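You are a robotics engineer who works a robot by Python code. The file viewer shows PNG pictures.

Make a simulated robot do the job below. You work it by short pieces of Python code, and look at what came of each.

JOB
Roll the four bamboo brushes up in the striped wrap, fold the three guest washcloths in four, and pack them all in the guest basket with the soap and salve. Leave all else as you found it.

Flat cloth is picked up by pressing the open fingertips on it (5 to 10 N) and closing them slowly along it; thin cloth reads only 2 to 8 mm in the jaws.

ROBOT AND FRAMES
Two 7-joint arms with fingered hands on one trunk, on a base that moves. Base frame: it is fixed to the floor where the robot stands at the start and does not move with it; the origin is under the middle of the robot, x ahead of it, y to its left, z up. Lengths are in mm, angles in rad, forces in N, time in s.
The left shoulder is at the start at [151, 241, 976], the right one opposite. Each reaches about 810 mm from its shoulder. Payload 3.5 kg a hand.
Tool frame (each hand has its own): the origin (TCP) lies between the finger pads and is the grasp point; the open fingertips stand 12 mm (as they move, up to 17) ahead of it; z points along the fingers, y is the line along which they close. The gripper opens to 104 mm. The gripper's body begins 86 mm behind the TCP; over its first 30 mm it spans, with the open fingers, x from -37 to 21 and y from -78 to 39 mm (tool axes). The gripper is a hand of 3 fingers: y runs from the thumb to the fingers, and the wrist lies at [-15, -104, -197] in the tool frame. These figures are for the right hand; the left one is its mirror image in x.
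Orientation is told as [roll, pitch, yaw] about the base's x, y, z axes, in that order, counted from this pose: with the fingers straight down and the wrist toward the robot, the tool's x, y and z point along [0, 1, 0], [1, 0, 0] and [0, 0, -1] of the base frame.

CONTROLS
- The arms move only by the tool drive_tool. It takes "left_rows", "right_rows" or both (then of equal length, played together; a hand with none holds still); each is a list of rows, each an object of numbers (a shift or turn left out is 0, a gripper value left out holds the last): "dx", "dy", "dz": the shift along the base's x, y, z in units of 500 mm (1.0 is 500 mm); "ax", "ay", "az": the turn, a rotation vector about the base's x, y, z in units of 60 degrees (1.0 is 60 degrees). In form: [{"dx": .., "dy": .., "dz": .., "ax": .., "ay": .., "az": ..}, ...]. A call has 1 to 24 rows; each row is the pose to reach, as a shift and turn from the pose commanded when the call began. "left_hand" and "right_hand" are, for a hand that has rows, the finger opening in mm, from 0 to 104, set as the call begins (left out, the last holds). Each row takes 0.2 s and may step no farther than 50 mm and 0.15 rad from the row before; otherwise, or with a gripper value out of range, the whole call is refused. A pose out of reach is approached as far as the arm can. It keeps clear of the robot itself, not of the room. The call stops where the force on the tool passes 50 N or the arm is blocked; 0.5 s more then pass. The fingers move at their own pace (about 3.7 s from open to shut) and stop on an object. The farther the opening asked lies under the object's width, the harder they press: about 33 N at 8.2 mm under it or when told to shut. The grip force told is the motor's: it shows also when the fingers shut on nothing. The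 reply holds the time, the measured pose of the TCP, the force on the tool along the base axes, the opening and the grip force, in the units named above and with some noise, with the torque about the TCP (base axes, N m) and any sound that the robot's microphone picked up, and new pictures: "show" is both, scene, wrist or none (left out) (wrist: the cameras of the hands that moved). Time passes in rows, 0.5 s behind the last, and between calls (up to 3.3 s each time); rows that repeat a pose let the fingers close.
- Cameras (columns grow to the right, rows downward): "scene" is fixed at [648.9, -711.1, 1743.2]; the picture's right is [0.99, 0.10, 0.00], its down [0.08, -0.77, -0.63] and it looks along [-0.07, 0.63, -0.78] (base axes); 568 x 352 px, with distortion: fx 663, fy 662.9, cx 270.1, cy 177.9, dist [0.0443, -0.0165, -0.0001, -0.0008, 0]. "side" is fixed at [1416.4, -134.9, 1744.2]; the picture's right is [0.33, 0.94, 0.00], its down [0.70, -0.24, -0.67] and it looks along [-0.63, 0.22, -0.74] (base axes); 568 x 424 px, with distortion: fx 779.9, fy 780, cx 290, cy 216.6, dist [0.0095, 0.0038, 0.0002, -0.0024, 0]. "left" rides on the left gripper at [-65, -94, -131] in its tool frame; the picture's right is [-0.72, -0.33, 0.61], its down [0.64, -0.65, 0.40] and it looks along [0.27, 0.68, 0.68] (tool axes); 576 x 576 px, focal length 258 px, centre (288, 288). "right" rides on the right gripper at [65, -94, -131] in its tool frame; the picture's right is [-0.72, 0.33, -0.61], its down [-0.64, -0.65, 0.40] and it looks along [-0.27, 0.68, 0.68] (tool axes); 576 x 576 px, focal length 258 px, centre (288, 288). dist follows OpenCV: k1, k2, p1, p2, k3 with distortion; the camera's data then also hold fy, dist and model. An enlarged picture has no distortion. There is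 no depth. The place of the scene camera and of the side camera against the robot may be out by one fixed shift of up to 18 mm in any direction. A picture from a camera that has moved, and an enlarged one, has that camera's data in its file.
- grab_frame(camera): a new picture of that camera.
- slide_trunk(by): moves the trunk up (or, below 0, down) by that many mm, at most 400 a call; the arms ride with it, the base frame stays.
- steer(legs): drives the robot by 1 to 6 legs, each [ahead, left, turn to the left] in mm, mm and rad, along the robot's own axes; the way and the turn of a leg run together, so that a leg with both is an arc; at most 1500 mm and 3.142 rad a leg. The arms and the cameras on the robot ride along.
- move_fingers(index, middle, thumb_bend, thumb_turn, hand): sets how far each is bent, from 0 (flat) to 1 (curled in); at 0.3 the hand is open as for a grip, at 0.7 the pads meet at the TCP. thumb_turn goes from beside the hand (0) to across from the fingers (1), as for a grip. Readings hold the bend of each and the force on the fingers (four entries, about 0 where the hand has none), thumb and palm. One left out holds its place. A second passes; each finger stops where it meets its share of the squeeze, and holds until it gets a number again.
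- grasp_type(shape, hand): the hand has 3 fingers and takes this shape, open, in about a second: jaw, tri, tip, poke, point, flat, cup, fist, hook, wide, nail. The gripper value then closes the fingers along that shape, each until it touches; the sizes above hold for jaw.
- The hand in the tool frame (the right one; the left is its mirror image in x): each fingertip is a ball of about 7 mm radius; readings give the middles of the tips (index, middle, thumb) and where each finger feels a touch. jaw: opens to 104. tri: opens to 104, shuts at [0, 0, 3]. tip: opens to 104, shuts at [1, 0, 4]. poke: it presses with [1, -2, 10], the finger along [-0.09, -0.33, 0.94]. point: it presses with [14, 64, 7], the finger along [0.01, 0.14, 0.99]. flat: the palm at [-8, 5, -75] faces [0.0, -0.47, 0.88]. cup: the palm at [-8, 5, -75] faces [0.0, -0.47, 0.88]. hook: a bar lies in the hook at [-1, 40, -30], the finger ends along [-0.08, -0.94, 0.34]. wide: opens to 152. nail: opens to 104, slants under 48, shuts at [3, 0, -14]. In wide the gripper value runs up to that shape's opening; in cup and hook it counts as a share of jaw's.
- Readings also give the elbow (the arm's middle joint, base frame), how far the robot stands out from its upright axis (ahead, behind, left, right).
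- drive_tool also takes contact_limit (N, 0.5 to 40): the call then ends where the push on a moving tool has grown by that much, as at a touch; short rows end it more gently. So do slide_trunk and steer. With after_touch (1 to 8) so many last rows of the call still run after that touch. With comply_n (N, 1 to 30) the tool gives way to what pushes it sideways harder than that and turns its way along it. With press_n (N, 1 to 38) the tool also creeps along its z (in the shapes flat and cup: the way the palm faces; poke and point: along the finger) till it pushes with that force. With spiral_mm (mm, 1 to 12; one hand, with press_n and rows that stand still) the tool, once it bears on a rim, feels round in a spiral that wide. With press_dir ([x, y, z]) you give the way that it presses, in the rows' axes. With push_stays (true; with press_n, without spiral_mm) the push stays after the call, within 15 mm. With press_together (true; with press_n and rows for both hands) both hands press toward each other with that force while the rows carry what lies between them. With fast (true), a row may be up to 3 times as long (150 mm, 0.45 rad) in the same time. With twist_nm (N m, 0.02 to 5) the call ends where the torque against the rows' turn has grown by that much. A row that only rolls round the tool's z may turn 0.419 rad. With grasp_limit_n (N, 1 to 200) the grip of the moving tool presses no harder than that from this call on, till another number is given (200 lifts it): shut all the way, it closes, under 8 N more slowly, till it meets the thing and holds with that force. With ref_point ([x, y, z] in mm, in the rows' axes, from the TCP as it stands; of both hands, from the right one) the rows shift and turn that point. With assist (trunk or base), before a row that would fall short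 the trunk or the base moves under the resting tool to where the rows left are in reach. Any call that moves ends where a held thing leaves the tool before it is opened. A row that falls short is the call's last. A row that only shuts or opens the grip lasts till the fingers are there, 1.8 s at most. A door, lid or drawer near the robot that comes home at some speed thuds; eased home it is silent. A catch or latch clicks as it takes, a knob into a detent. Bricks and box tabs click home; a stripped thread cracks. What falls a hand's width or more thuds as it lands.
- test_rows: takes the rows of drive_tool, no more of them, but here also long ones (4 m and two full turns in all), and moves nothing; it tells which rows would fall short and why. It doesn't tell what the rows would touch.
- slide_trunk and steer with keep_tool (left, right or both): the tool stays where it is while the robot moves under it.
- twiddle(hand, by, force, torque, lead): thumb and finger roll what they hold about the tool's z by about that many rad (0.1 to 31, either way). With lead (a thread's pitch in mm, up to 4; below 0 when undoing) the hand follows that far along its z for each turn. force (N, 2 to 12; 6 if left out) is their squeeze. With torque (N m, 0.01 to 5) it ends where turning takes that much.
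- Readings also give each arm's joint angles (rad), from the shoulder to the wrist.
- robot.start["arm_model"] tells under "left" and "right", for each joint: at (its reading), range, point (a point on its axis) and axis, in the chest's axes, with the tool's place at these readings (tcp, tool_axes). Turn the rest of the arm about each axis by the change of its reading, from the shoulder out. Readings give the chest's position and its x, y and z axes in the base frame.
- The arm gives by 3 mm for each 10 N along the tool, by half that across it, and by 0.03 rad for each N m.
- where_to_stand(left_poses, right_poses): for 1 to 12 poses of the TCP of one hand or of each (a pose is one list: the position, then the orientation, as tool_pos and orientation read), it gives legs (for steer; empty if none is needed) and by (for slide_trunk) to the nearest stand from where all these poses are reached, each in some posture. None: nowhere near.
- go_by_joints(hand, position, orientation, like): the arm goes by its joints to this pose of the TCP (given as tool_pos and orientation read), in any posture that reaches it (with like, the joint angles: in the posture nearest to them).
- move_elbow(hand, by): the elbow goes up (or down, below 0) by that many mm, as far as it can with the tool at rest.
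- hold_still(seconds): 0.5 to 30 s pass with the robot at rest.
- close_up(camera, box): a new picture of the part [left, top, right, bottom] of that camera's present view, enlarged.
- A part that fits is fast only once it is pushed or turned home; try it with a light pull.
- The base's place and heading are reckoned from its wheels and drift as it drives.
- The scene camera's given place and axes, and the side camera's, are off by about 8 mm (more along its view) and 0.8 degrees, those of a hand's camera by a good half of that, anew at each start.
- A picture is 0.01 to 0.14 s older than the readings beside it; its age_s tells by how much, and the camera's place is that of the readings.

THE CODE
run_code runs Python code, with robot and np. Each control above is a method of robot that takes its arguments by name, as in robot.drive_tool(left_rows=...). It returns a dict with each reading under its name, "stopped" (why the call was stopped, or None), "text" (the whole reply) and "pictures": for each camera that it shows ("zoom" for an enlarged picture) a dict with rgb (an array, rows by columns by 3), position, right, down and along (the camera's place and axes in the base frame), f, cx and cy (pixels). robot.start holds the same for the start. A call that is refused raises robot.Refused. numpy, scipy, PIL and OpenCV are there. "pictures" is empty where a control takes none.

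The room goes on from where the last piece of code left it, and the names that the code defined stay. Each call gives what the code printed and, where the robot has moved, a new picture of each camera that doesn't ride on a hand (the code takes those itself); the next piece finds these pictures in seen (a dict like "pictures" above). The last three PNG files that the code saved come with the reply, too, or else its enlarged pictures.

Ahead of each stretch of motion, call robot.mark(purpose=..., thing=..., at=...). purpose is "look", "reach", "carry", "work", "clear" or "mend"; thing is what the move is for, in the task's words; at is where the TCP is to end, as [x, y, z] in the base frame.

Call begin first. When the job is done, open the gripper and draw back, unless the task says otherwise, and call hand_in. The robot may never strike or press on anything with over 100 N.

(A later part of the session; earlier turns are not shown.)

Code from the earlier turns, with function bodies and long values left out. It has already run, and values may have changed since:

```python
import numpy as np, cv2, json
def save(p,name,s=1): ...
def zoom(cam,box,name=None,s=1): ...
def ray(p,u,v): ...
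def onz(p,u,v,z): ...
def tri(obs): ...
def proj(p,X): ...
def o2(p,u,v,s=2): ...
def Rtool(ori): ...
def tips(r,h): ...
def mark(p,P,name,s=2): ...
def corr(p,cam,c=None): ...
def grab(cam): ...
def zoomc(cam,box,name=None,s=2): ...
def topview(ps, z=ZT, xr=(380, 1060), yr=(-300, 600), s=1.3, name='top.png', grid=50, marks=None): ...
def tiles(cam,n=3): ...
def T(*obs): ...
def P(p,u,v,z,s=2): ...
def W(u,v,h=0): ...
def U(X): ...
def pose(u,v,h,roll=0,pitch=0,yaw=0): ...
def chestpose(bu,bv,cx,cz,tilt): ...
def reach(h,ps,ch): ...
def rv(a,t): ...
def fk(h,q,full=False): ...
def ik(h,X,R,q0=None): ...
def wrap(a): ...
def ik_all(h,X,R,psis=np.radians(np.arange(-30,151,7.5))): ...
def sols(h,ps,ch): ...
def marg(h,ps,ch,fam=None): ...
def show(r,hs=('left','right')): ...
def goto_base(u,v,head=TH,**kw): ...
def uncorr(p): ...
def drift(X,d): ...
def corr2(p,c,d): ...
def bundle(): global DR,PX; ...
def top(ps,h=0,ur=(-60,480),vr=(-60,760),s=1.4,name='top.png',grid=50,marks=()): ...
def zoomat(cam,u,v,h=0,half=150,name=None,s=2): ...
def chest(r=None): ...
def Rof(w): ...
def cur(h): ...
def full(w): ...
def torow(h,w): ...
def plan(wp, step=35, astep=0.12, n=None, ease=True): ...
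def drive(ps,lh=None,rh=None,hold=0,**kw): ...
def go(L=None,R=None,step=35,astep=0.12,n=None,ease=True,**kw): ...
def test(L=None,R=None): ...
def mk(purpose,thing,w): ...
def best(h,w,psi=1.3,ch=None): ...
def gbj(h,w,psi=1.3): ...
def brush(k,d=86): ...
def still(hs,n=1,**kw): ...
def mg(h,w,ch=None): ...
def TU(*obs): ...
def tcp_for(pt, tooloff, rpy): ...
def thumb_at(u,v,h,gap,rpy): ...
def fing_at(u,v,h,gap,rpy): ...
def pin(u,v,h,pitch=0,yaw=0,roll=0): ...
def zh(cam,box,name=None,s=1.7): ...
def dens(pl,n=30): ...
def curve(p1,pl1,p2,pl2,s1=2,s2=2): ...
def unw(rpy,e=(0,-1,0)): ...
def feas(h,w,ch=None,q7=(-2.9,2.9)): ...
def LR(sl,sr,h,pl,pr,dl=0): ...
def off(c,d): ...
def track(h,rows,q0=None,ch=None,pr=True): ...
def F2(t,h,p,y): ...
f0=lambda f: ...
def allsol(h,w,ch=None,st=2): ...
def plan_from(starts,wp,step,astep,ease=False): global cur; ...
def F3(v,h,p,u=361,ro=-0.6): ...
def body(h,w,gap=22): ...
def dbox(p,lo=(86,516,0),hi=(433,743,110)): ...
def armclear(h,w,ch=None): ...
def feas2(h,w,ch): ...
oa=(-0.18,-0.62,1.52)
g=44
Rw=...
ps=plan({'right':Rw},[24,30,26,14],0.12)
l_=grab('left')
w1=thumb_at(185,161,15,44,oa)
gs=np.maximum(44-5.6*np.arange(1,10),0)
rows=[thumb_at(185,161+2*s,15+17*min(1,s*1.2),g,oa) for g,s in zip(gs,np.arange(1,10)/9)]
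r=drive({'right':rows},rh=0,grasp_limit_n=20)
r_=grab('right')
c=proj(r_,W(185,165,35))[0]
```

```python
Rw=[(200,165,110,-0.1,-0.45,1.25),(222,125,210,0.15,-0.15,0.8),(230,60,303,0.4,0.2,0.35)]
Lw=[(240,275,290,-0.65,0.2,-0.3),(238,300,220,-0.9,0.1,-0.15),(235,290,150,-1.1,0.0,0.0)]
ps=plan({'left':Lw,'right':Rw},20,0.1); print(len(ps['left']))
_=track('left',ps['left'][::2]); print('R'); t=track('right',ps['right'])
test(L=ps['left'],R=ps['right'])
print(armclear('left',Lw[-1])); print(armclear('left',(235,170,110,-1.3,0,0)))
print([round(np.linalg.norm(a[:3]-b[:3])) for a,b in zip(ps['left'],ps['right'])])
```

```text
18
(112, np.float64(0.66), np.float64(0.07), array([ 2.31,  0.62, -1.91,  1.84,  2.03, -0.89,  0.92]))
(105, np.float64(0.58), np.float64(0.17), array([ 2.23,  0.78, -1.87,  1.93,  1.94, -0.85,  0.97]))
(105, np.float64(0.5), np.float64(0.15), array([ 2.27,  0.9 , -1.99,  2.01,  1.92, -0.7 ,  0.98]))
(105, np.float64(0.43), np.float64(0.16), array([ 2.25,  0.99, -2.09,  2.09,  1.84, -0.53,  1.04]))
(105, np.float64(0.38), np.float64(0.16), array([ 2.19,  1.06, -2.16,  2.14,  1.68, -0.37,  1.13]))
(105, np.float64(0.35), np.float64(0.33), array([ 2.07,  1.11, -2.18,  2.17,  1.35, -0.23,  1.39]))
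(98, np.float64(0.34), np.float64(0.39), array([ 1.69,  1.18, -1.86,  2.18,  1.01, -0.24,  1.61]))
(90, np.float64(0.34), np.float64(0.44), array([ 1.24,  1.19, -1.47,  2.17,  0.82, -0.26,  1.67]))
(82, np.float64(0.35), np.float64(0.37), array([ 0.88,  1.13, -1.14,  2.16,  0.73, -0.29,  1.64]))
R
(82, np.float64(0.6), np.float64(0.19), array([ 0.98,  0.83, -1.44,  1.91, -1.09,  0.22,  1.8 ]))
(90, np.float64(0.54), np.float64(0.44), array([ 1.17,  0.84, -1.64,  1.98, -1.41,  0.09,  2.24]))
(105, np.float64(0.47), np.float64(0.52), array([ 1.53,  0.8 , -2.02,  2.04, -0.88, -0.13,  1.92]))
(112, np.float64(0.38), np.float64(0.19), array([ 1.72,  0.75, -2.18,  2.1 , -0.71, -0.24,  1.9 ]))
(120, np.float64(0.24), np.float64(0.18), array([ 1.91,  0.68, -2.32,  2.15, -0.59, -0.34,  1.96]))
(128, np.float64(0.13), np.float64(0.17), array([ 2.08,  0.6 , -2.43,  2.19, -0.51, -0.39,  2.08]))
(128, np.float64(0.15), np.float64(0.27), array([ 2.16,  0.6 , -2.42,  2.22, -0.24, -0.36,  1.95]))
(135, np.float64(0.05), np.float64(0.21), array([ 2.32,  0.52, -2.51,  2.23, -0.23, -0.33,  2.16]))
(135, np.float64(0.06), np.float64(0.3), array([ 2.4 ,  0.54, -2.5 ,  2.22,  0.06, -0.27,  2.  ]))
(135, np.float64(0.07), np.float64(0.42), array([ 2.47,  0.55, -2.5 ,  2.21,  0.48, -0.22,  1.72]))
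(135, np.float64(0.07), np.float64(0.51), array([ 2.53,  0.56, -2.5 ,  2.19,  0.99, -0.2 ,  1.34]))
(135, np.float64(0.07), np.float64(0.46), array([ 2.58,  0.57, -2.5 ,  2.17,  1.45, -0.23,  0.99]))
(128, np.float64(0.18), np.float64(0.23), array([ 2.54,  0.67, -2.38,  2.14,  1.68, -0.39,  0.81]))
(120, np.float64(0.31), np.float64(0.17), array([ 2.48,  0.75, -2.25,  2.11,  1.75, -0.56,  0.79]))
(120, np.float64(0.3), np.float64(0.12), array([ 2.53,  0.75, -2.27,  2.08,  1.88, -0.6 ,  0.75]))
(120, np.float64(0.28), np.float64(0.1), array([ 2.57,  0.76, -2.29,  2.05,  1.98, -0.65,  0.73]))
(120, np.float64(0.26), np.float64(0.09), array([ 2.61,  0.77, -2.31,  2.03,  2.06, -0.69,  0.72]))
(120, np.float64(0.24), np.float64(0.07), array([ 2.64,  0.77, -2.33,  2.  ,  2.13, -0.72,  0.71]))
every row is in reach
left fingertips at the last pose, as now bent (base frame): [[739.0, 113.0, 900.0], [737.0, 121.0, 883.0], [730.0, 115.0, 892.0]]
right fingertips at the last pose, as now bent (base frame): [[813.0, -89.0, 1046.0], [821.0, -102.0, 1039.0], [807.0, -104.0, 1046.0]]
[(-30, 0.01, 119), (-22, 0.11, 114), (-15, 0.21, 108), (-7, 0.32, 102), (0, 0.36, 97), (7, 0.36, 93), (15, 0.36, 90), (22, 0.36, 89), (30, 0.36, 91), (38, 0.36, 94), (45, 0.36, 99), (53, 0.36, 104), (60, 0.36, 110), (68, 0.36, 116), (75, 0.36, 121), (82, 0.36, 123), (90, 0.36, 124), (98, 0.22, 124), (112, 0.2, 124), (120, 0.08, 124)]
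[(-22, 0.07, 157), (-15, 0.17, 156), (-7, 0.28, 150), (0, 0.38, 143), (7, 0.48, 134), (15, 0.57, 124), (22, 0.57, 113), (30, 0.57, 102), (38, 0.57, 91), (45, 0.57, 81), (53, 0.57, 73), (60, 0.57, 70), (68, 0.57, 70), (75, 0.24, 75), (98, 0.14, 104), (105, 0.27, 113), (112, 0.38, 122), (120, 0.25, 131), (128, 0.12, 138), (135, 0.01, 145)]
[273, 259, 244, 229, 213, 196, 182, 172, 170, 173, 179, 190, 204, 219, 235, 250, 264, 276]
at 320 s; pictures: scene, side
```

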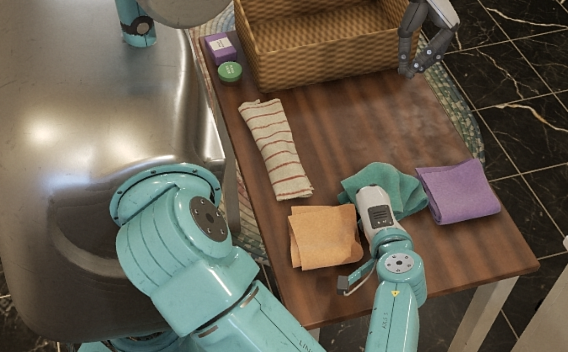

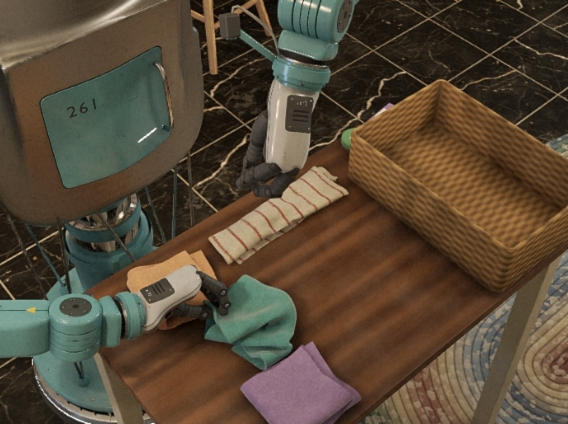

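```python
Lw=[(240,275,295,-0.6,0.22,-0.32),(242,300,250,-0.72,0.15,-0.2),(240,305,205,-0.82,0.1,-0.1)]
mk('mend','teal guest washcloth (hang it by one corner)',Rw[-1])
r=go(L=Lw,R=Rw,step=19,astep=0.1,lh=45)
zp=zoomat('side',230,110,160,260,'zp.png')
zq=zoomat('scene',230,110,160,300,'zq.png')
l_=grab('left'); save(l_,'l.png',1.6)
```

```text
t 324.1 stopped: None 
  left uvh [239.9 305.1 205.2] rpy [-0.82  0.1  -0.1 ] F [-2.3  2.4  1. ] gap 45.1 grip 0.1 q [ 2.06  1.1  -2.13  2.19  1.19 -0.35  1.53] elb [ 11. 686. 425.]
  right uvh [230.4  59.8 303. ] rpy [0.4  0.19 0.35] F [-0.2 -0.1 -1.2] gap 0.0 grip 19.7 q [ 2.52  0.84 -2.17  2.01  2.01 -0.82  0.8 ] elb [  20. -262.  533.]
   ["left joints allow a turn about the tool's z of: [6.283, -2.793]", "right joints allow a turn about the tool's z of: [2.618, -2.443]"]
at 326 s; pictures: scene, side, zp.png, zq.png, l.png
```

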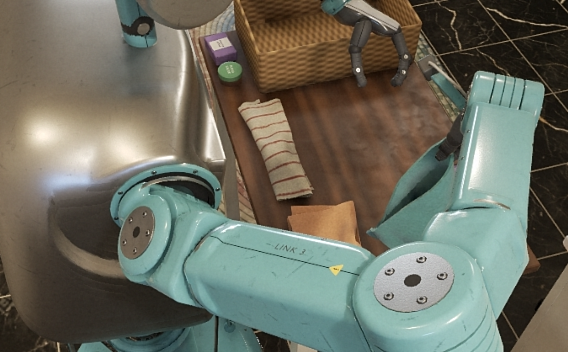

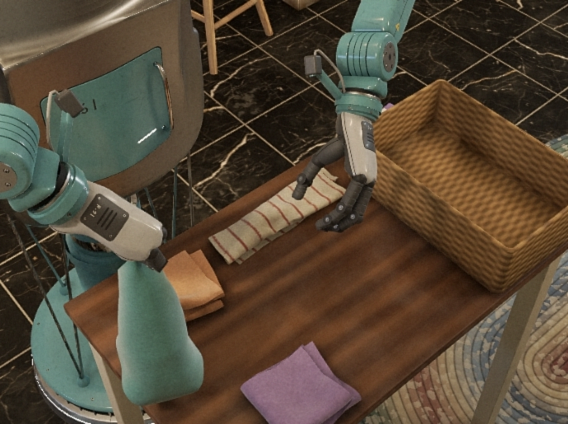

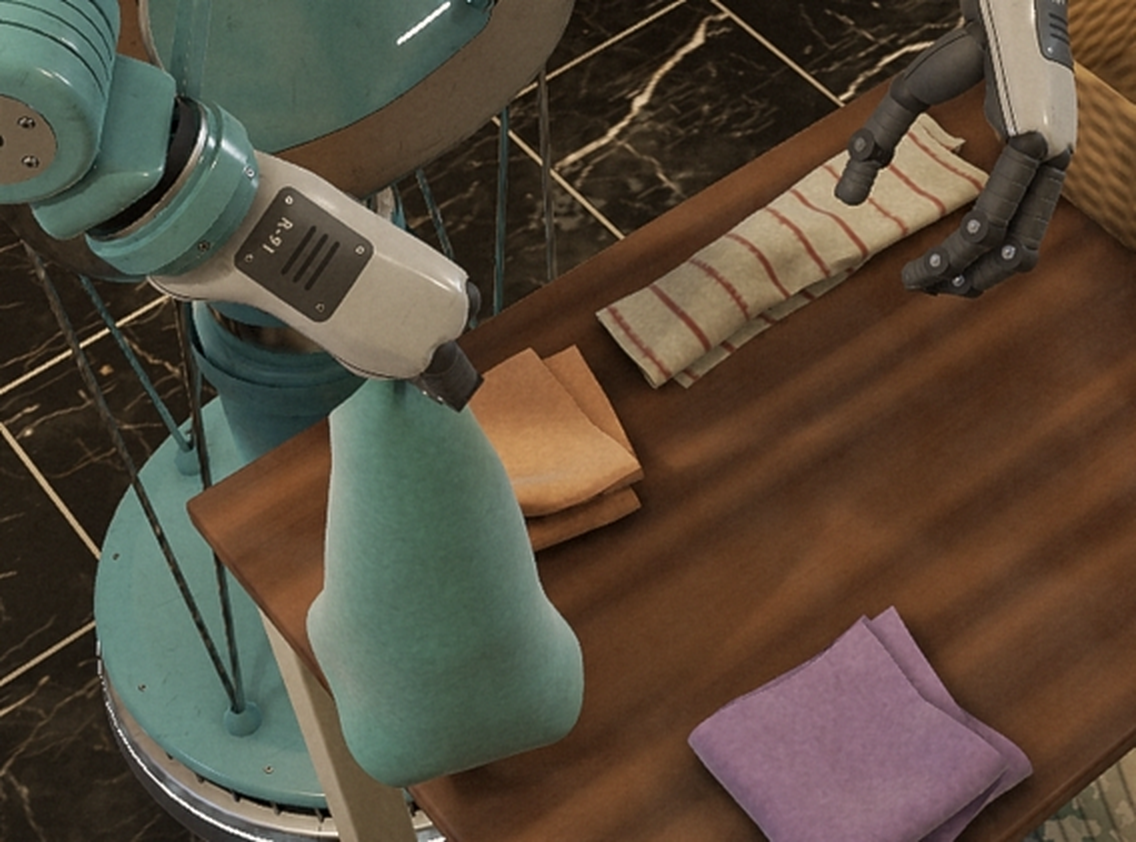

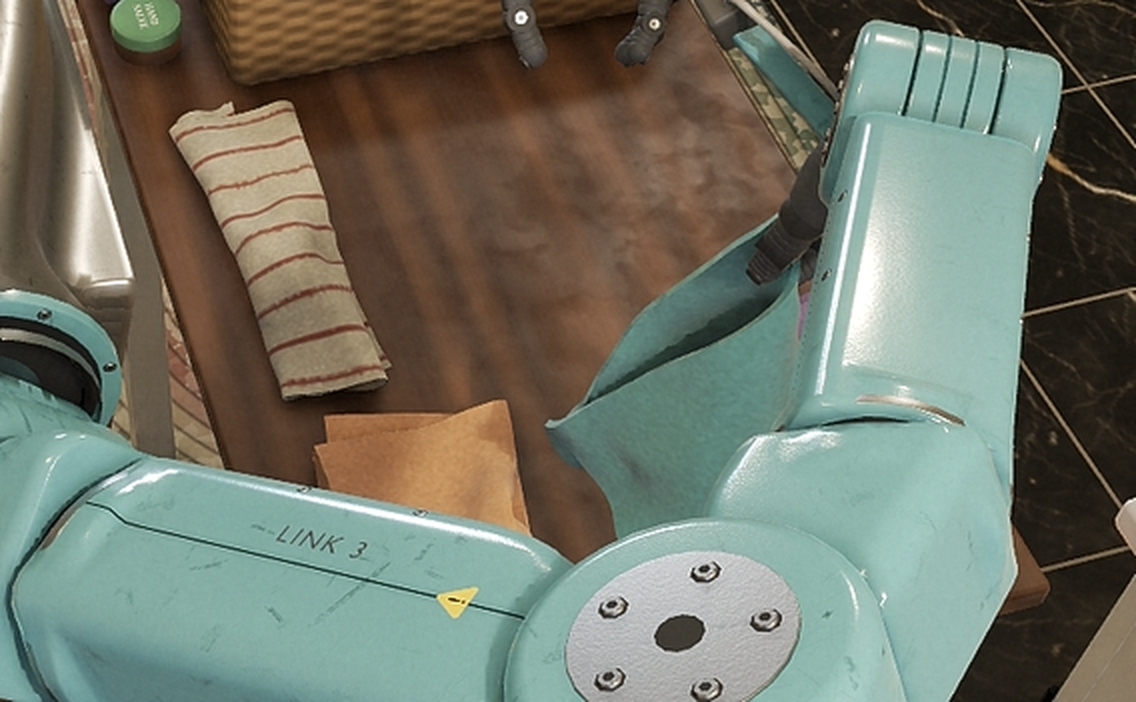

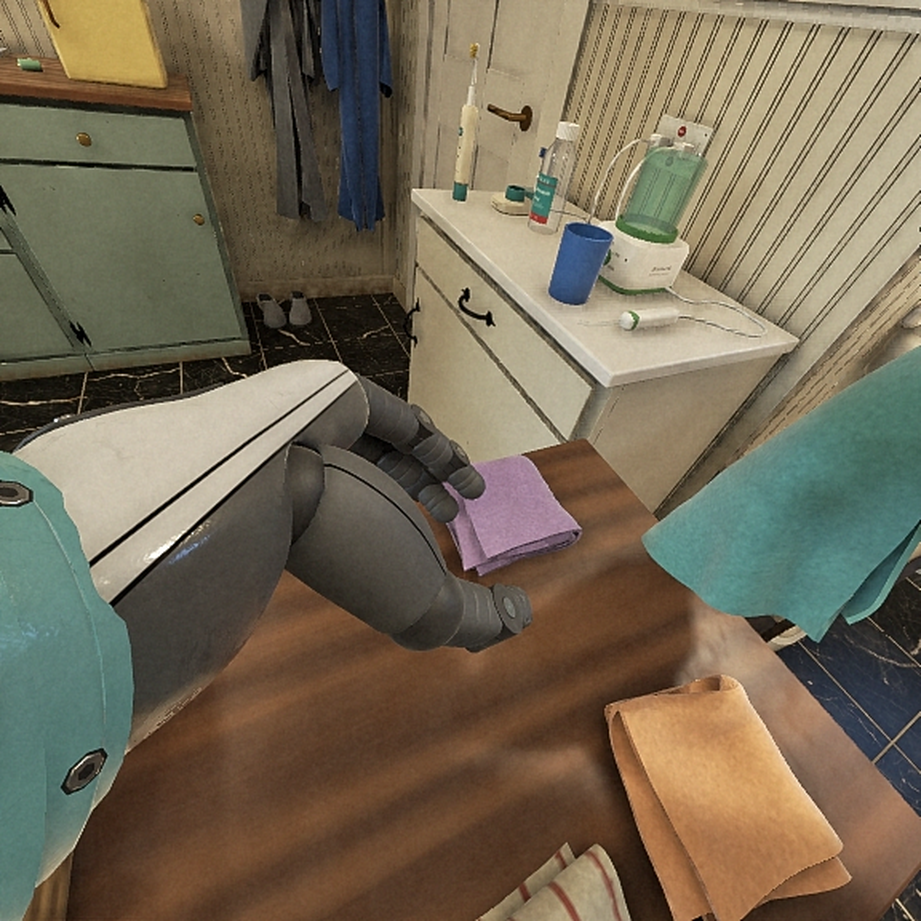

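```python
r_=grab('right'); save(r_,'r.png',1.6)
zl=zh('left',[390,240,576,426],'zl.png')
zq=zoomat('scene',200,60,130,160,'zq.png')
```

```text
at 329 s; pictures: r.png, zl.png, zq.png
```

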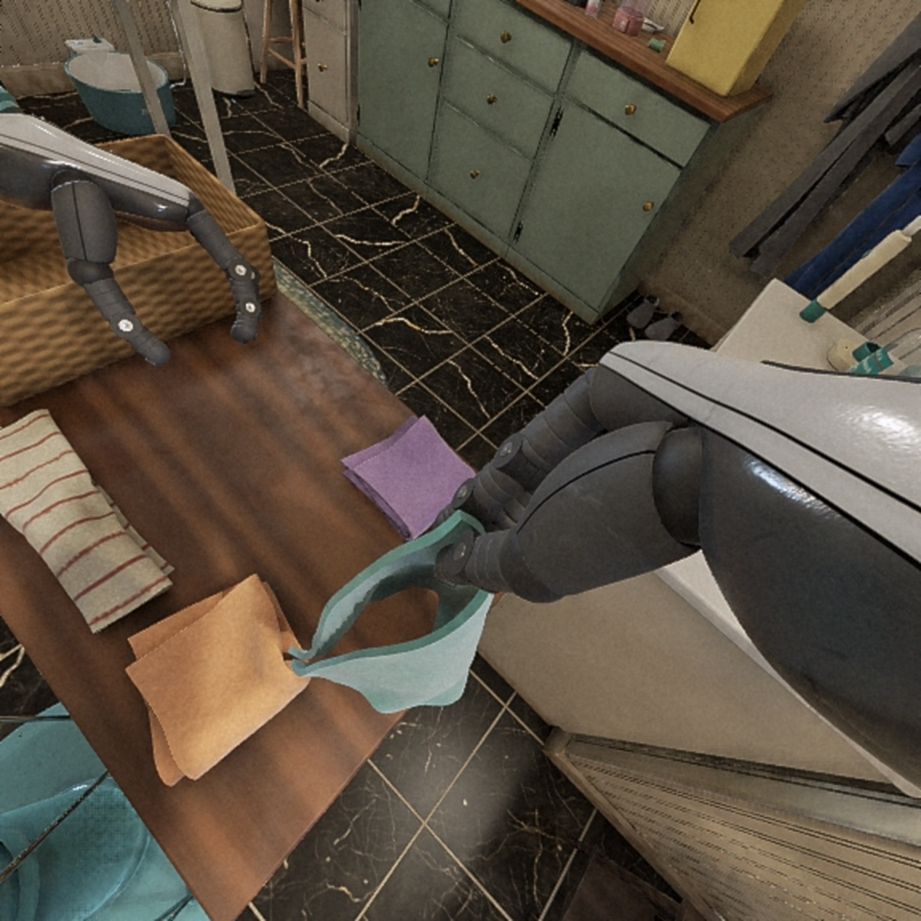

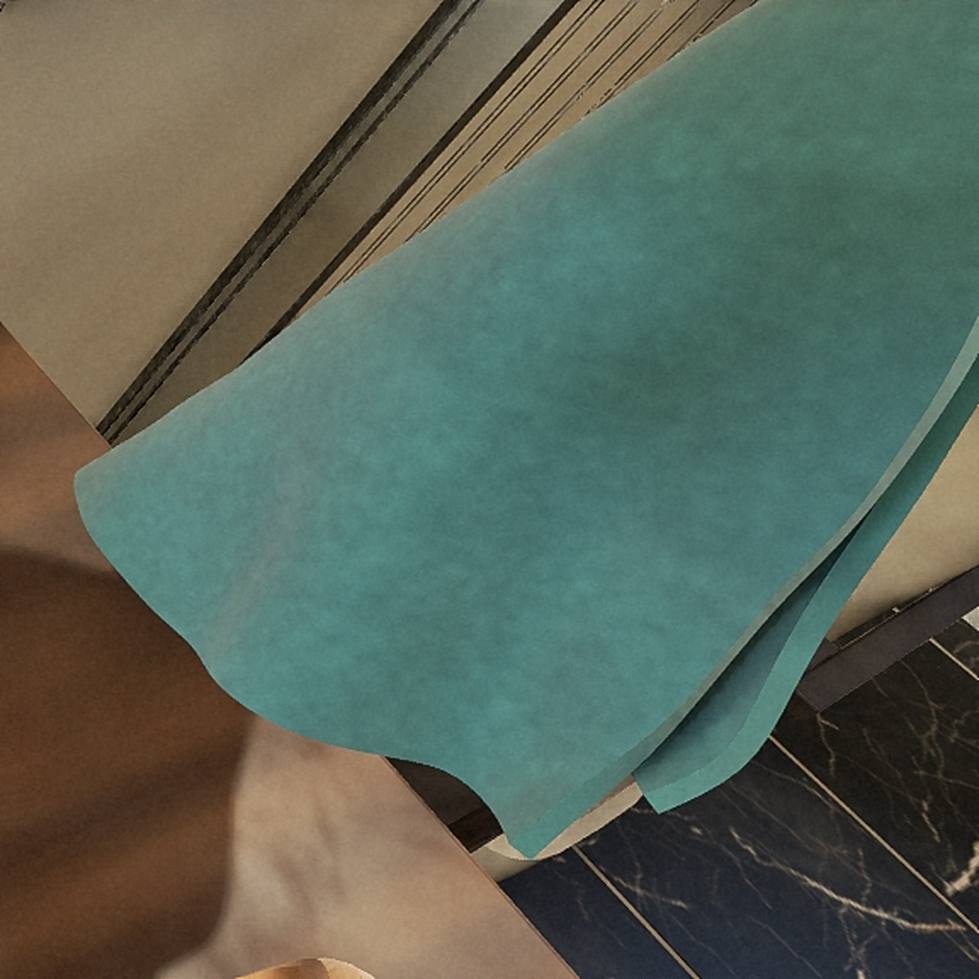

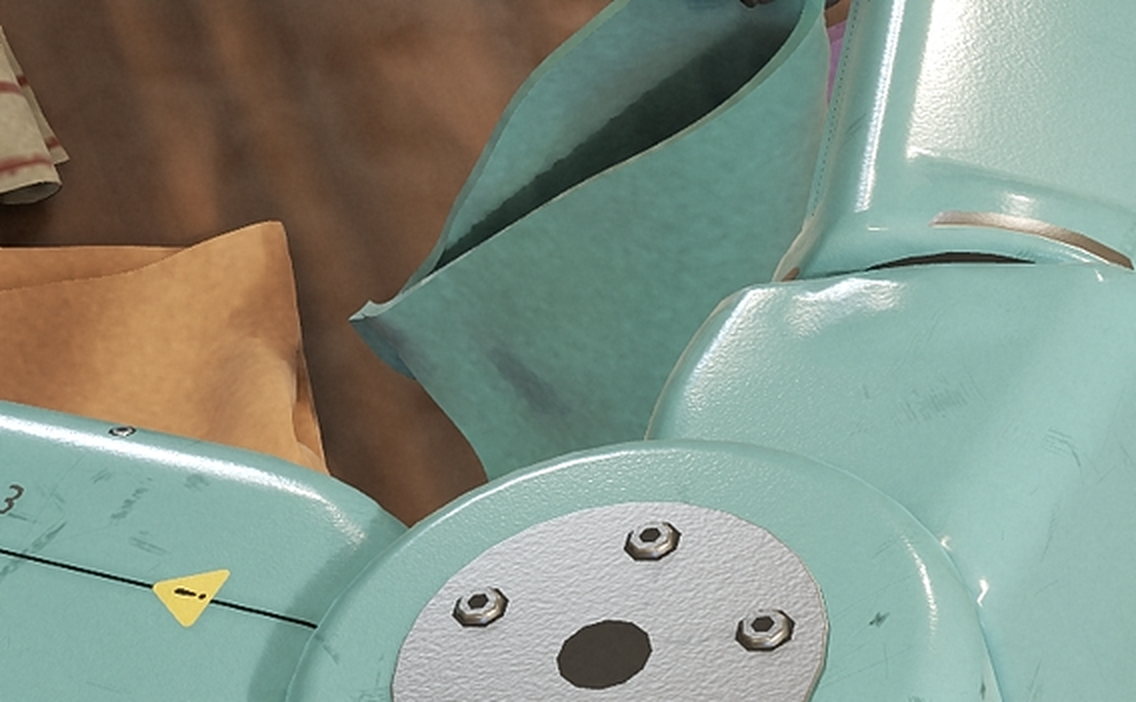

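```python
zr=zh('right',[160,330,310,480],'zr.png')
zl=zh('left',[450,290,576,416],'zl.png')
zq=zoomat('scene',170,70,110,90,'zq.png')
for yw in (-0.3,-0.6,-0.9,-1.2):
    print(yw,[f0(feas('right',(u,v,303,0.4,0.19,yw))) for u,v in ((230,60),(270,40),(300,20))])
```

```text
-0.3 [(0.28, 75, -1.68, 1.78), (0.42, 82, -1.47, 1.66), (0.55, 82, -1.41, 1.54)]
-0.6 [(0.25, 90, -1.69, 2.2), (0.38, 90, -1.58, 2.05), (0.49, 90, -1.5, 1.94)]
-0.9 [(0.27, 105, -1.7, 2.59), (0.39, 105, -1.59, 2.45), (0.49, 105, -1.51, 2.33)]
-1.2 [(0.13, 150, -1.18, 2.87), (0.24, 142, -1.23, 2.76), (0.35, 112, -1.62, 2.65)]
at 329 s; pictures: zr.png, zl.png, zq.png
```

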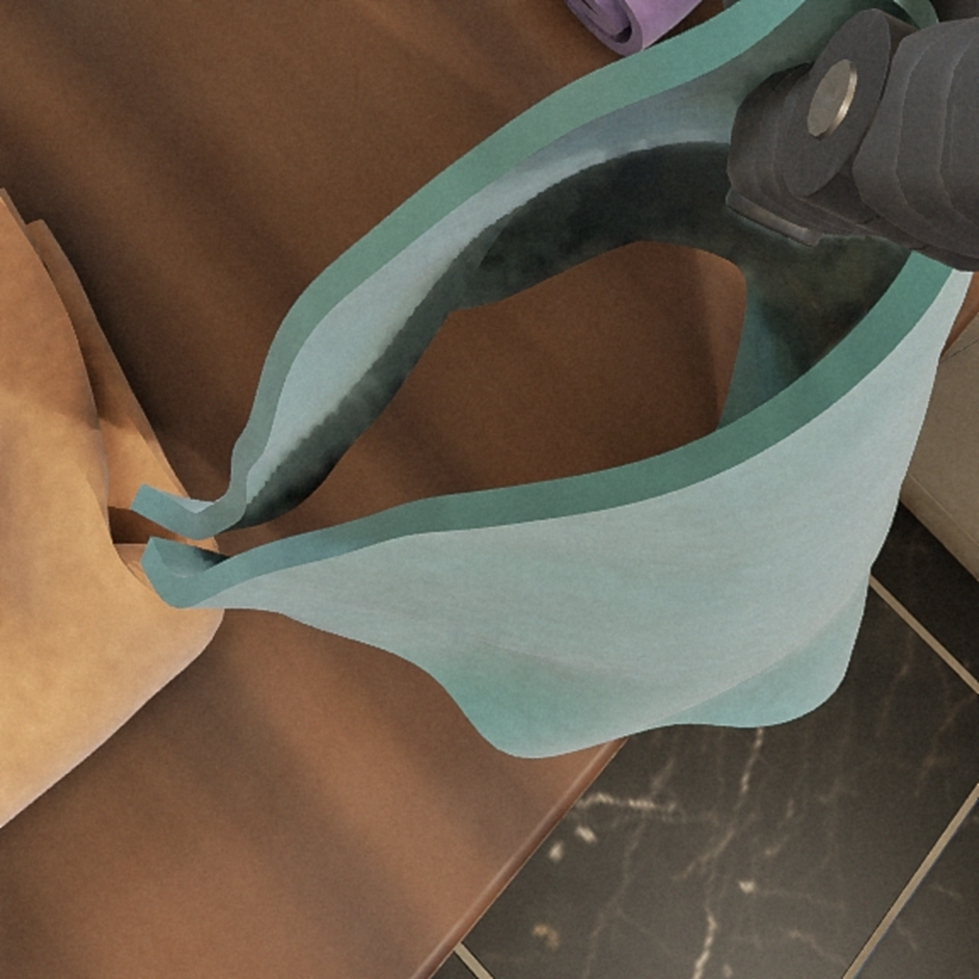

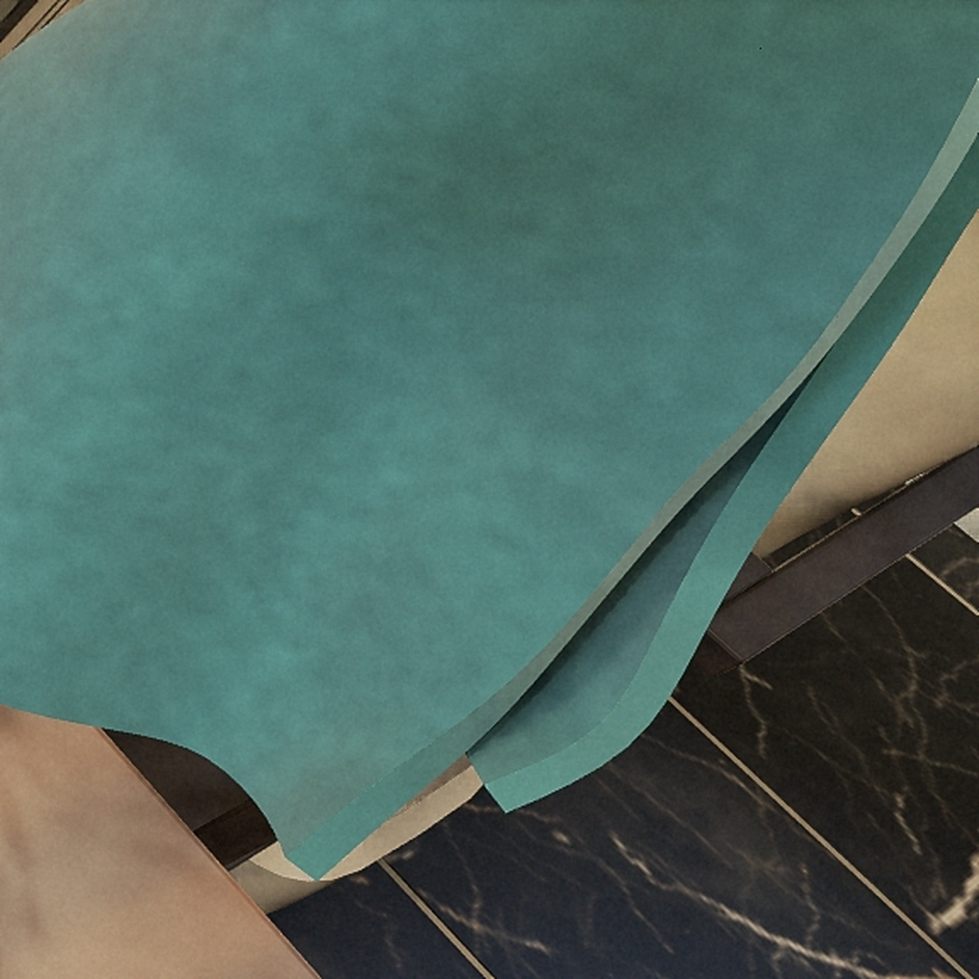

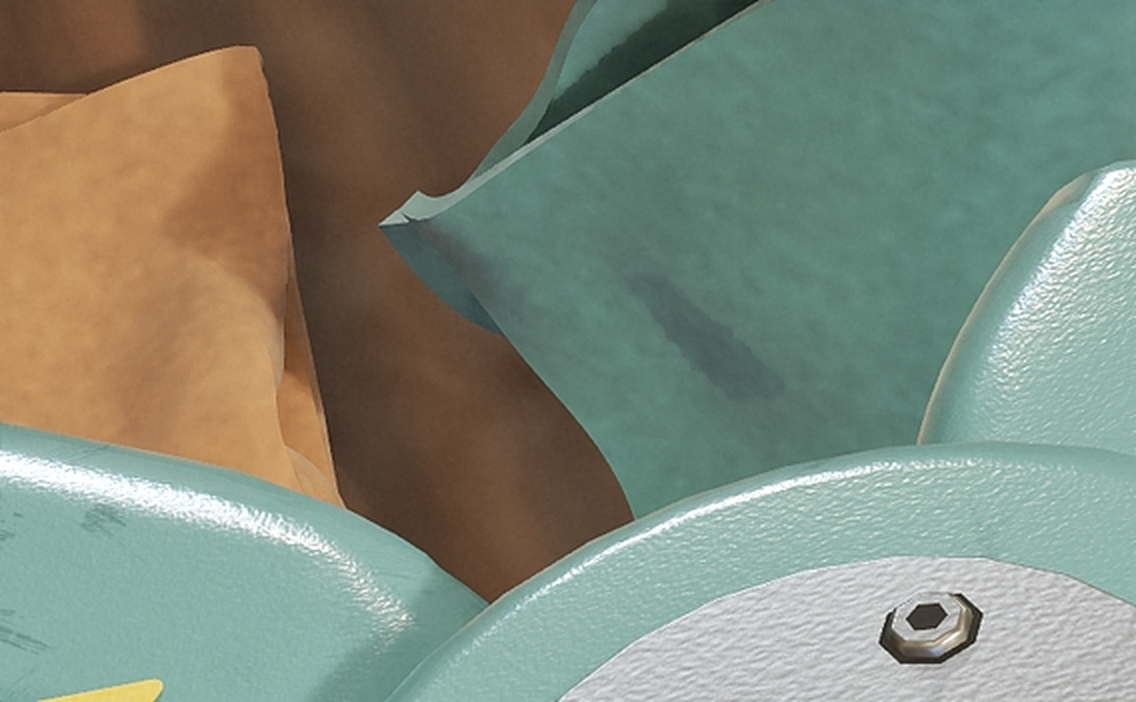

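```python
print(cur('left'),cur('right'))
print('B',TU((zr,138,497,1.7),(zl,303,868,1.7),(zq,380,225,2)))
print('C',TU((zr,148,547,1.7),(zl,495,795,1.7),(zq,418,192,2)))
eB=curve(zl,[(303,868),(360,815),(430,755),(500,698),(600,595),(700,480),(800,370),(880,262),(970,115)],zr,[(138,497),(170,512),(200,520),(228,508),(240,470),(262,415),(285,340),(330,280),(420,200),(540,120),(650,70),(760,15)],1.7,1.7); print(eB)
eC=curve(zl,[(495,795),(560,765),(620,728),(680,645),(740,530),(820,410),(900,285),(970,165)],zr,[(148,547),(160,580),(180,595),(230,575),(320,540),(430,512),(560,492),(690,455),(800,400),(880,320),(935,260)],1.7,1.7); print(eC)
```

```text
[239.87 305.11 205.2   -0.82   0.1   -0.1 ] [230.39  59.76 303.     0.4    0.19   0.35]
B (array([151.4, 104.5, 106.8]), [1.3, 1.4, 0.7])
C (array([149.6,  93.9, 129.9]), [1.9, 0.6, 1.5])
[[152.6  99.8 103.    0.1]
 [154.6  95.  112.2   0. ]
 [156.7  91.4 124.4   0.2]
 [158.4  89.1 136.6   0.1]
 [162.6  87.6 156.2   0.1]
 [167.3  87.9 176.4   0. ]
 [171.3  87.7 194.    0.1]
 [175.8  89.  209.4   0.1]
 [182.1  89.1 226.8   0. ]]
[[149.3  83.9 121.3   0.2]
 [149.4  82.9 131.    0.5]
 [149.8  81.8 140.4   0.3]
 [154.2  79.1 152.8   0.1]
 [161.1  74.8 166.7   0.1]
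 [167.3  70.2 182.    0.1]
 [173.7  65.  196.6   0. ]
 [180.   59.4 209.2   0.1]]
at 329 s; pictures: none, as the robot has not moved
```

```python
eD=curve(zl,[(285,855),(262,803),(225,765),(170,738),(100,728),(0,705)],zr,[(135,508),(170,528),(200,540),(240,528),(300,505),(340,460),(380,410),(450,310),(550,275),(640,240)],1.7,1.7); print(eD)
Rw=[(250,42,303,0.4,0.19,-0.85)]
Lw=[(240,255,160,-1.05,0.05,0.15),(238,200,128,-1.2,0,0.35)]
ps=plan({'left':Lw,'right':[(240,51,303,0.4,0.19,-0.25),Rw[0]]},20,0.085); print(len(ps['left']))
t=track('left',ps['left']); print('R'); _=track('right',ps['right'][::2])
print(armclear('left',Lw[-1])); print(armclear('left',(267,118,112,-1.2,0,0.35)))
p2=plan_from({'left':ps['left'][-1]},{'left':[(267,118,112,-1.2,0,0.35),(235,170,190,-0.8,0.15,0.15),(205,197,255,-0.45,0.3,0)]},30,0.14)
_=track('left',p2['left'],q0=t[-1][3])
```

```text
[[154.3  92.4  95.2   0.1]
 [160.7  89.   95.4   0.1]
 [166.9  86.1  92.4   0.1]
 [173.1  85.7  87.6   0. ]
 [178.9  87.4  79.9   0.1]
 [188.6  89.8  69.2   0.1]]
16
(105, np.float64(0.31), np.float64(0.2), array([ 2.05,  1.09, -2.16,  2.2 ,  1.  , -0.33,  1.74]))
(105, np.float64(0.29), np.float64(0.21), array([ 2.01,  1.09, -2.14,  2.22,  0.79, -0.33,  1.95]))
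(105, np.float64(0.28), np.float64(0.22), array([ 1.95,  1.08, -2.13,  2.23,  0.57, -0.35,  2.17]))
(105, np.float64(0.26), np.float64(0.21), array([ 1.9 ,  1.07, -2.11,  2.25,  0.36, -0.38,  2.38]))
(105, np.float64(0.25), np.float64(0.18), array([ 1.84,  1.05, -2.1 ,  2.26,  0.18, -0.43,  2.56]))
(105, np.float64(0.25), np.float64(0.15), array([ 1.79,  1.03, -2.08,  2.27,  0.03, -0.49,  2.7 ]))
(105, np.float64(0.18), np.float64(0.12), array([ 1.74,  1.  , -2.07,  2.27, -0.09, -0.55,  2.82]))
(105, np.float64(0.1), np.float64(0.09), array([ 1.69,  0.97, -2.07,  2.28, -0.19, -0.62,  2.91]))
(105, np.float64(0.02), np.float64(0.08), array([ 1.64,  0.93, -2.07,  2.27, -0.26, -0.7 ,  2.98]))
(98, np.float64(0.14), np.float64(0.21), array([ 1.43,  0.94, -1.87,  2.27, -0.24, -0.74,  2.86]))
(98, np.float64(0.08), np.float64(0.07), array([ 1.41,  0.9 , -1.88,  2.26, -0.31, -0.8 ,  2.93]))
(98, np.float64(0.03), np.float64(0.06), array([ 1.39,  0.86, -1.9 ,  2.25, -0.37, -0.86,  2.98]))
(90, np.float64(0.13), np.float64(0.18), array([ 1.21,  0.84, -1.73,  2.24, -0.37, -0.88,  2.87]))
(90, np.float64(0.09), np.float64(0.05), array([ 1.21,  0.81, -1.75,  2.23, -0.42, -0.93,  2.92]))
(90, np.float64(0.05), np.float64(0.05), array([ 1.21,  0.77, -1.78,  2.21, -0.45, -0.97,  2.95]))
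(90, np.float64(0.03), np.float64(0.04), array([ 1.2 ,  0.74, -1.8 ,  2.2 , -0.48, -1.01,  2.98]))
R
(112, np.float64(0.39), np.float64(0.09), array([ 2.53,  0.85, -2.17,  2.03,  1.96, -0.81,  0.89]))
(112, np.float64(0.4), np.float64(0.23), array([ 2.55,  0.86, -2.17,  2.08,  1.83, -0.83,  1.12]))
(112, np.float64(0.38), np.float64(0.26), array([ 2.55,  0.86, -2.15,  2.13,  1.7 , -0.88,  1.38]))
(112, np.float64(0.34), np.float64(0.26), array([ 2.54,  0.86, -2.11,  2.17,  1.59, -0.96,  1.64]))
(112, np.float64(0.31), np.float64(0.24), array([ 2.51,  0.84, -2.05,  2.21,  1.5 , -1.08,  1.88]))
(112, np.float64(0.29), np.float64(0.21), array([ 2.47,  0.81, -1.99,  2.22,  1.45, -1.2 ,  2.09]))
(112, np.float64(0.29), np.float64(0.18), array([ 2.42,  0.78, -1.93,  2.22,  1.43, -1.32,  2.27]))
(112, np.float64(0.3), np.float64(0.14), array([ 2.38,  0.74, -1.88,  2.21,  1.43, -1.43,  2.41]))
[(-22, 0.08, 190), (-15, 0.19, 189), (-7, 0.3, 185), (0, 0.31, 179), (7, 0.31, 171), (15, 0.31, 161), (22, 0.31, 150), (30, 0.31, 138), (38, 0.31, 126), (45, 0.31, 115), (53, 0.31, 107), (60, 0.31, 101), (68, 0.31, 100), (75, 0.29, 104), (82, 0.16, 111), (90, 0.03, 121), (112, 0.05, 156), (120, 0.17, 166), (128, 0.1, 175), (135, 0.01, 182)]
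[(-22, 0.03, 252), (-15, 0.13, 243), (-7, 0.22, 231), (0, 0.32, 217), (7, 0.4, 200), (15, 0.49, 181), (22, 0.57, 161), (30, 0.57, 140), (38, 0.57, 119), (45, 0.57, 99), (53, 0.57, 84), (60, 0.48, 76), (68, 0.35, 80), (75, 0.22, 92), (82, 0.1, 110), (112, 0.08, 188), (120, 0.2, 206), (128, 0.19, 222), (135, 0.1, 235), (142, 0.02, 246)]
(82, np.float64(0.13), np.float64(0.13), array([ 1.1 ,  0.63, -1.67,  2.1 , -0.45, -1.  ,  2.88]))
(75, np.float64(0.23), np.float64(0.12), array([ 1.  ,  0.54, -1.55,  2.02, -0.42, -0.97,  2.77]))
(75, np.float64(0.22), np.float64(0.06), array([ 1.02,  0.48, -1.57,  1.96, -0.41, -0.98,  2.78]))
(75, np.float64(0.22), np.float64(0.02), array([ 1.03,  0.46, -1.57,  1.94, -0.41, -0.98,  2.78]))
(75, np.float64(0.29), np.float64(0.08), array([ 1.04,  0.48, -1.55,  1.99, -0.33, -0.99,  2.71]))
(82, np.float64(0.32), np.float64(0.2), array([ 1.21,  0.53, -1.63,  2.08, -0.14, -1.02,  2.68]))
(90, np.float64(0.34), np.float64(0.26), array([ 1.41,  0.58, -1.7 ,  2.17,  0.12, -1.03,  2.62]))
(98, np.float64(0.29), np.float64(0.27), array([ 1.63,  0.62, -1.78,  2.22,  0.4 , -1.  ,  2.54]))
(98, np.float64(0.28), np.float64(0.25), array([ 1.71,  0.64, -1.72,  2.24,  0.64, -1.01,  2.36]))
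(98, np.float64(0.28), np.float64(0.21), array([ 1.77,  0.65, -1.68,  2.23,  0.86, -1.04,  2.21]))
(98, np.float64(0.31), np.float64(0.2), array([ 1.83,  0.64, -1.63,  2.21,  1.05, -1.08,  2.06]))
(98, np.float64(0.34), np.float64(0.17), array([ 1.88,  0.63, -1.59,  2.17,  1.22, -1.15,  1.92]))
(98, np.float64(0.39), np.float64(0.14), array([ 1.92,  0.6 , -1.55,  2.12,  1.37, -1.23,  1.81]))
at 329 s; pictures: none, as the robot has not moved
```

```python
for w in [(262,98,112,-1.15,0,0.25),(242,98,112,-1.15,0,0.25),(242,80,125,-1.15,0,0.25),(242,98,135,-1.15,0,0.25),(225,170,135,-1.1,0,0.25)]:
    print(w,[a for a in armclear('left',w) if 30<a[0]<110])
for w in [(232,20,315,0.4,0.19,-0.95),(240,20,315,0.4,0.19,-0.9)]: print(f0(feas('right',w)))
```

```text
(262, 98, 112, -1.15, 0, 0.25) [(38, 0.59, 114), (45, 0.59, 94), (53, 0.59, 80), (60, 0.59, 75), (68, 0.48, 82), (75, 0.34, 97), (82, 0.21, 117), (90, 0.08, 138)]
(242, 98, 112, -1.15, 0, 0.25) [(38, 0.53, 120), (45, 0.53, 100), (53, 0.53, 84), (60, 0.53, 77), (68, 0.46, 81), (75, 0.33, 95), (82, 0.2, 115), (90, 0.07, 136)]
(242, 80, 125, -1.15, 0, 0.25) [(38, 0.54, 117), (45, 0.54, 95), (53, 0.54, 78), (60, 0.54, 73), (68, 0.47, 82), (75, 0.34, 101), (82, 0.21, 123), (90, 0.09, 146)]
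(242, 98, 135, -1.15, 0, 0.25) [(38, 0.48, 115), (45, 0.48, 95), (53, 0.48, 81), (60, 0.48, 77), (68, 0.48, 86), (75, 0.37, 104), (82, 0.24, 126), (90, 0.11, 148)]
(225, 170, 135, -1.1, 0, 0.25) [(38, 0.28, 124), (45, 0.28, 112), (53, 0.28, 103), (60, 0.28, 101), (68, 0.28, 104), (75, 0.28, 113), (82, 0.28, 126), (90, 0.2, 141), (98, 0.07, 156)]
(0.25, 105, -1.66, 2.53)
(0.27, 98, -1.72, 2.44)
at 329 s; pictures: none, as the robot has not moved
```

```python
Lw=[(243,245,178,-0.97,0.05,0.05),(245,182,150,-1.08,0,0.15)]
Rw=[(233,41,308,0.4,0.19,-0.3),(235,22,312,0.4,0.19,-0.95)]
mk('mend','teal guest washcloth (second corner)',Lw[-1])
r=go(L=Lw,R=Rw,step=20,astep=0.085)
zp=zoomat('side',250,110,130,130,'zp.png')
zq=zoomat('scene',250,110,130,130,'zq.png')
l_=grab('left'); save(l_,'l.png',1.6)
```

```text
t 332.7 stopped: None 
  left uvh [244.2 181.7 150. ] rpy [-1.08  0.    0.15] F [-2.5  4.4  0.7] gap 45.1 grip 0.1 q [ 1.18  0.77 -1.55  2.19 -0.07 -0.77  2.52] elb [ 54. 616. 264.]
  right uvh [234.5  21.8 312.2] rpy [ 0.4   0.19 -0.95] F [-0.6  0.  -1.4] gap 0.0 grip 19.2 q [ 2.57  0.72 -2.04  2.25  1.53 -1.4   2.56] elb [  27. -232.  562.]
   ["left joints allow a turn about the tool's z of: [0.698, -1.92]", "right joints allow a turn about the tool's z of: [1.396, -1.571]"]
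at 334 s; pictures: scene, side, zp.png, zq.png, l.png
```

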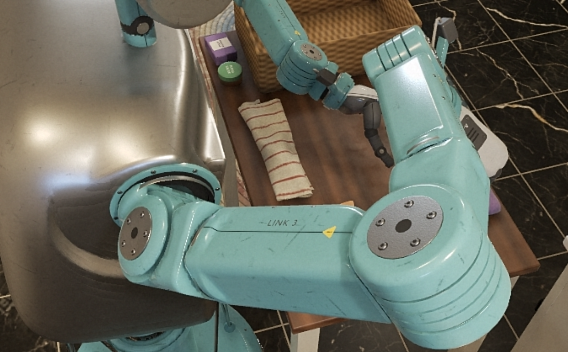

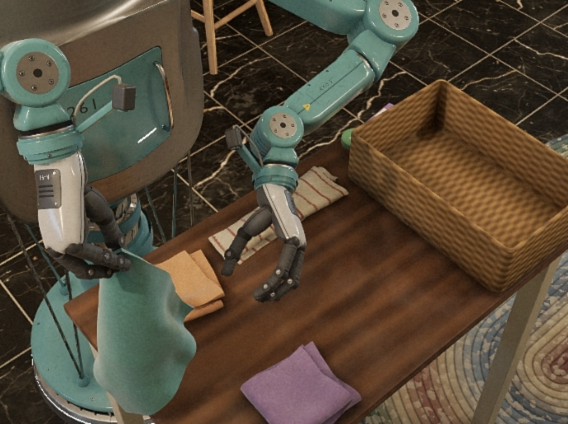

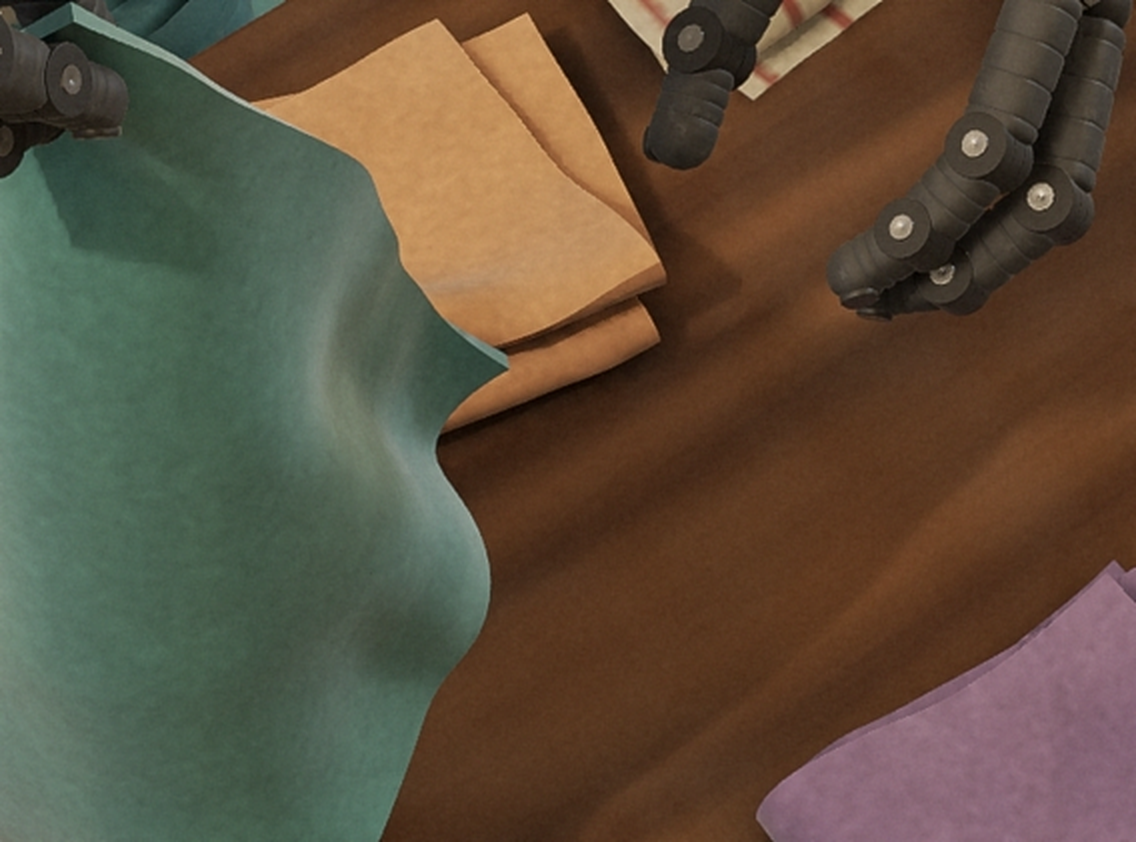

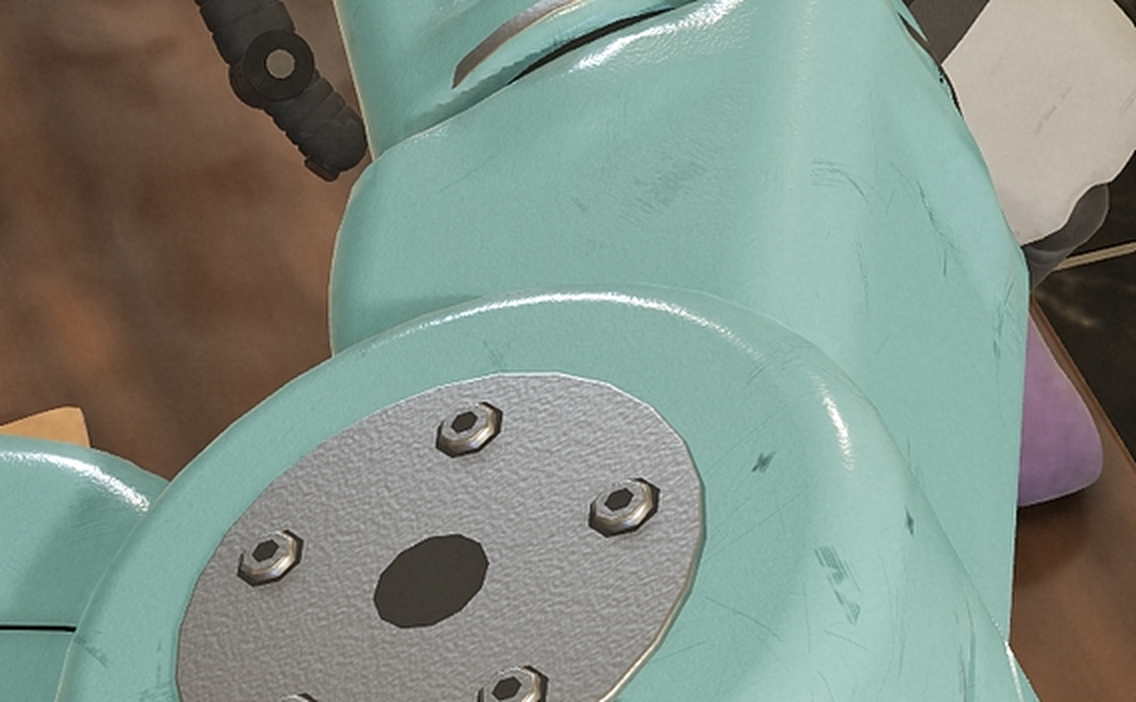

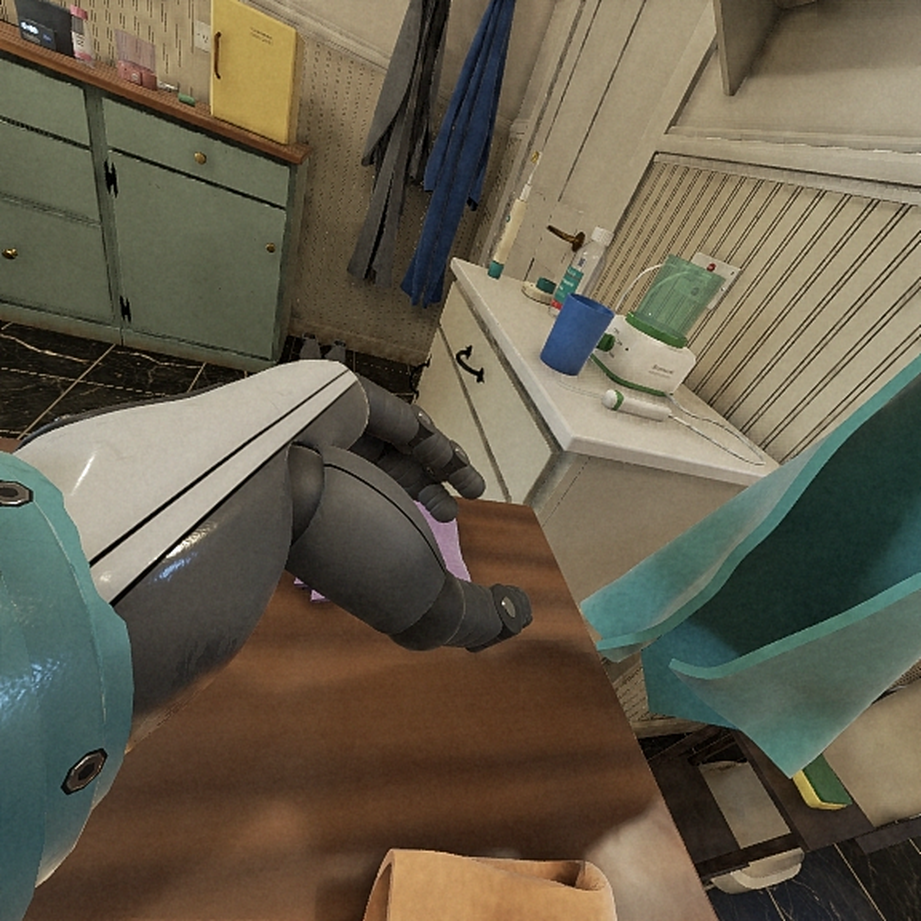

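```python
zl=zh('left',[340,320,500,480],'zl.png')
r_=grab('right'); c=proj(r_,W(245,90,125))[0]; print(c)
zr=zh('right',[c[0]-50,c[1]-50,c[0]+50,c[1]+50],'zr.png')
zp=zoomat('side',245,100,125,80,'zp.png')
```

```text
[201.87 405.29]
at 336 s; pictures: zl.png, zr.png, zp.png
```

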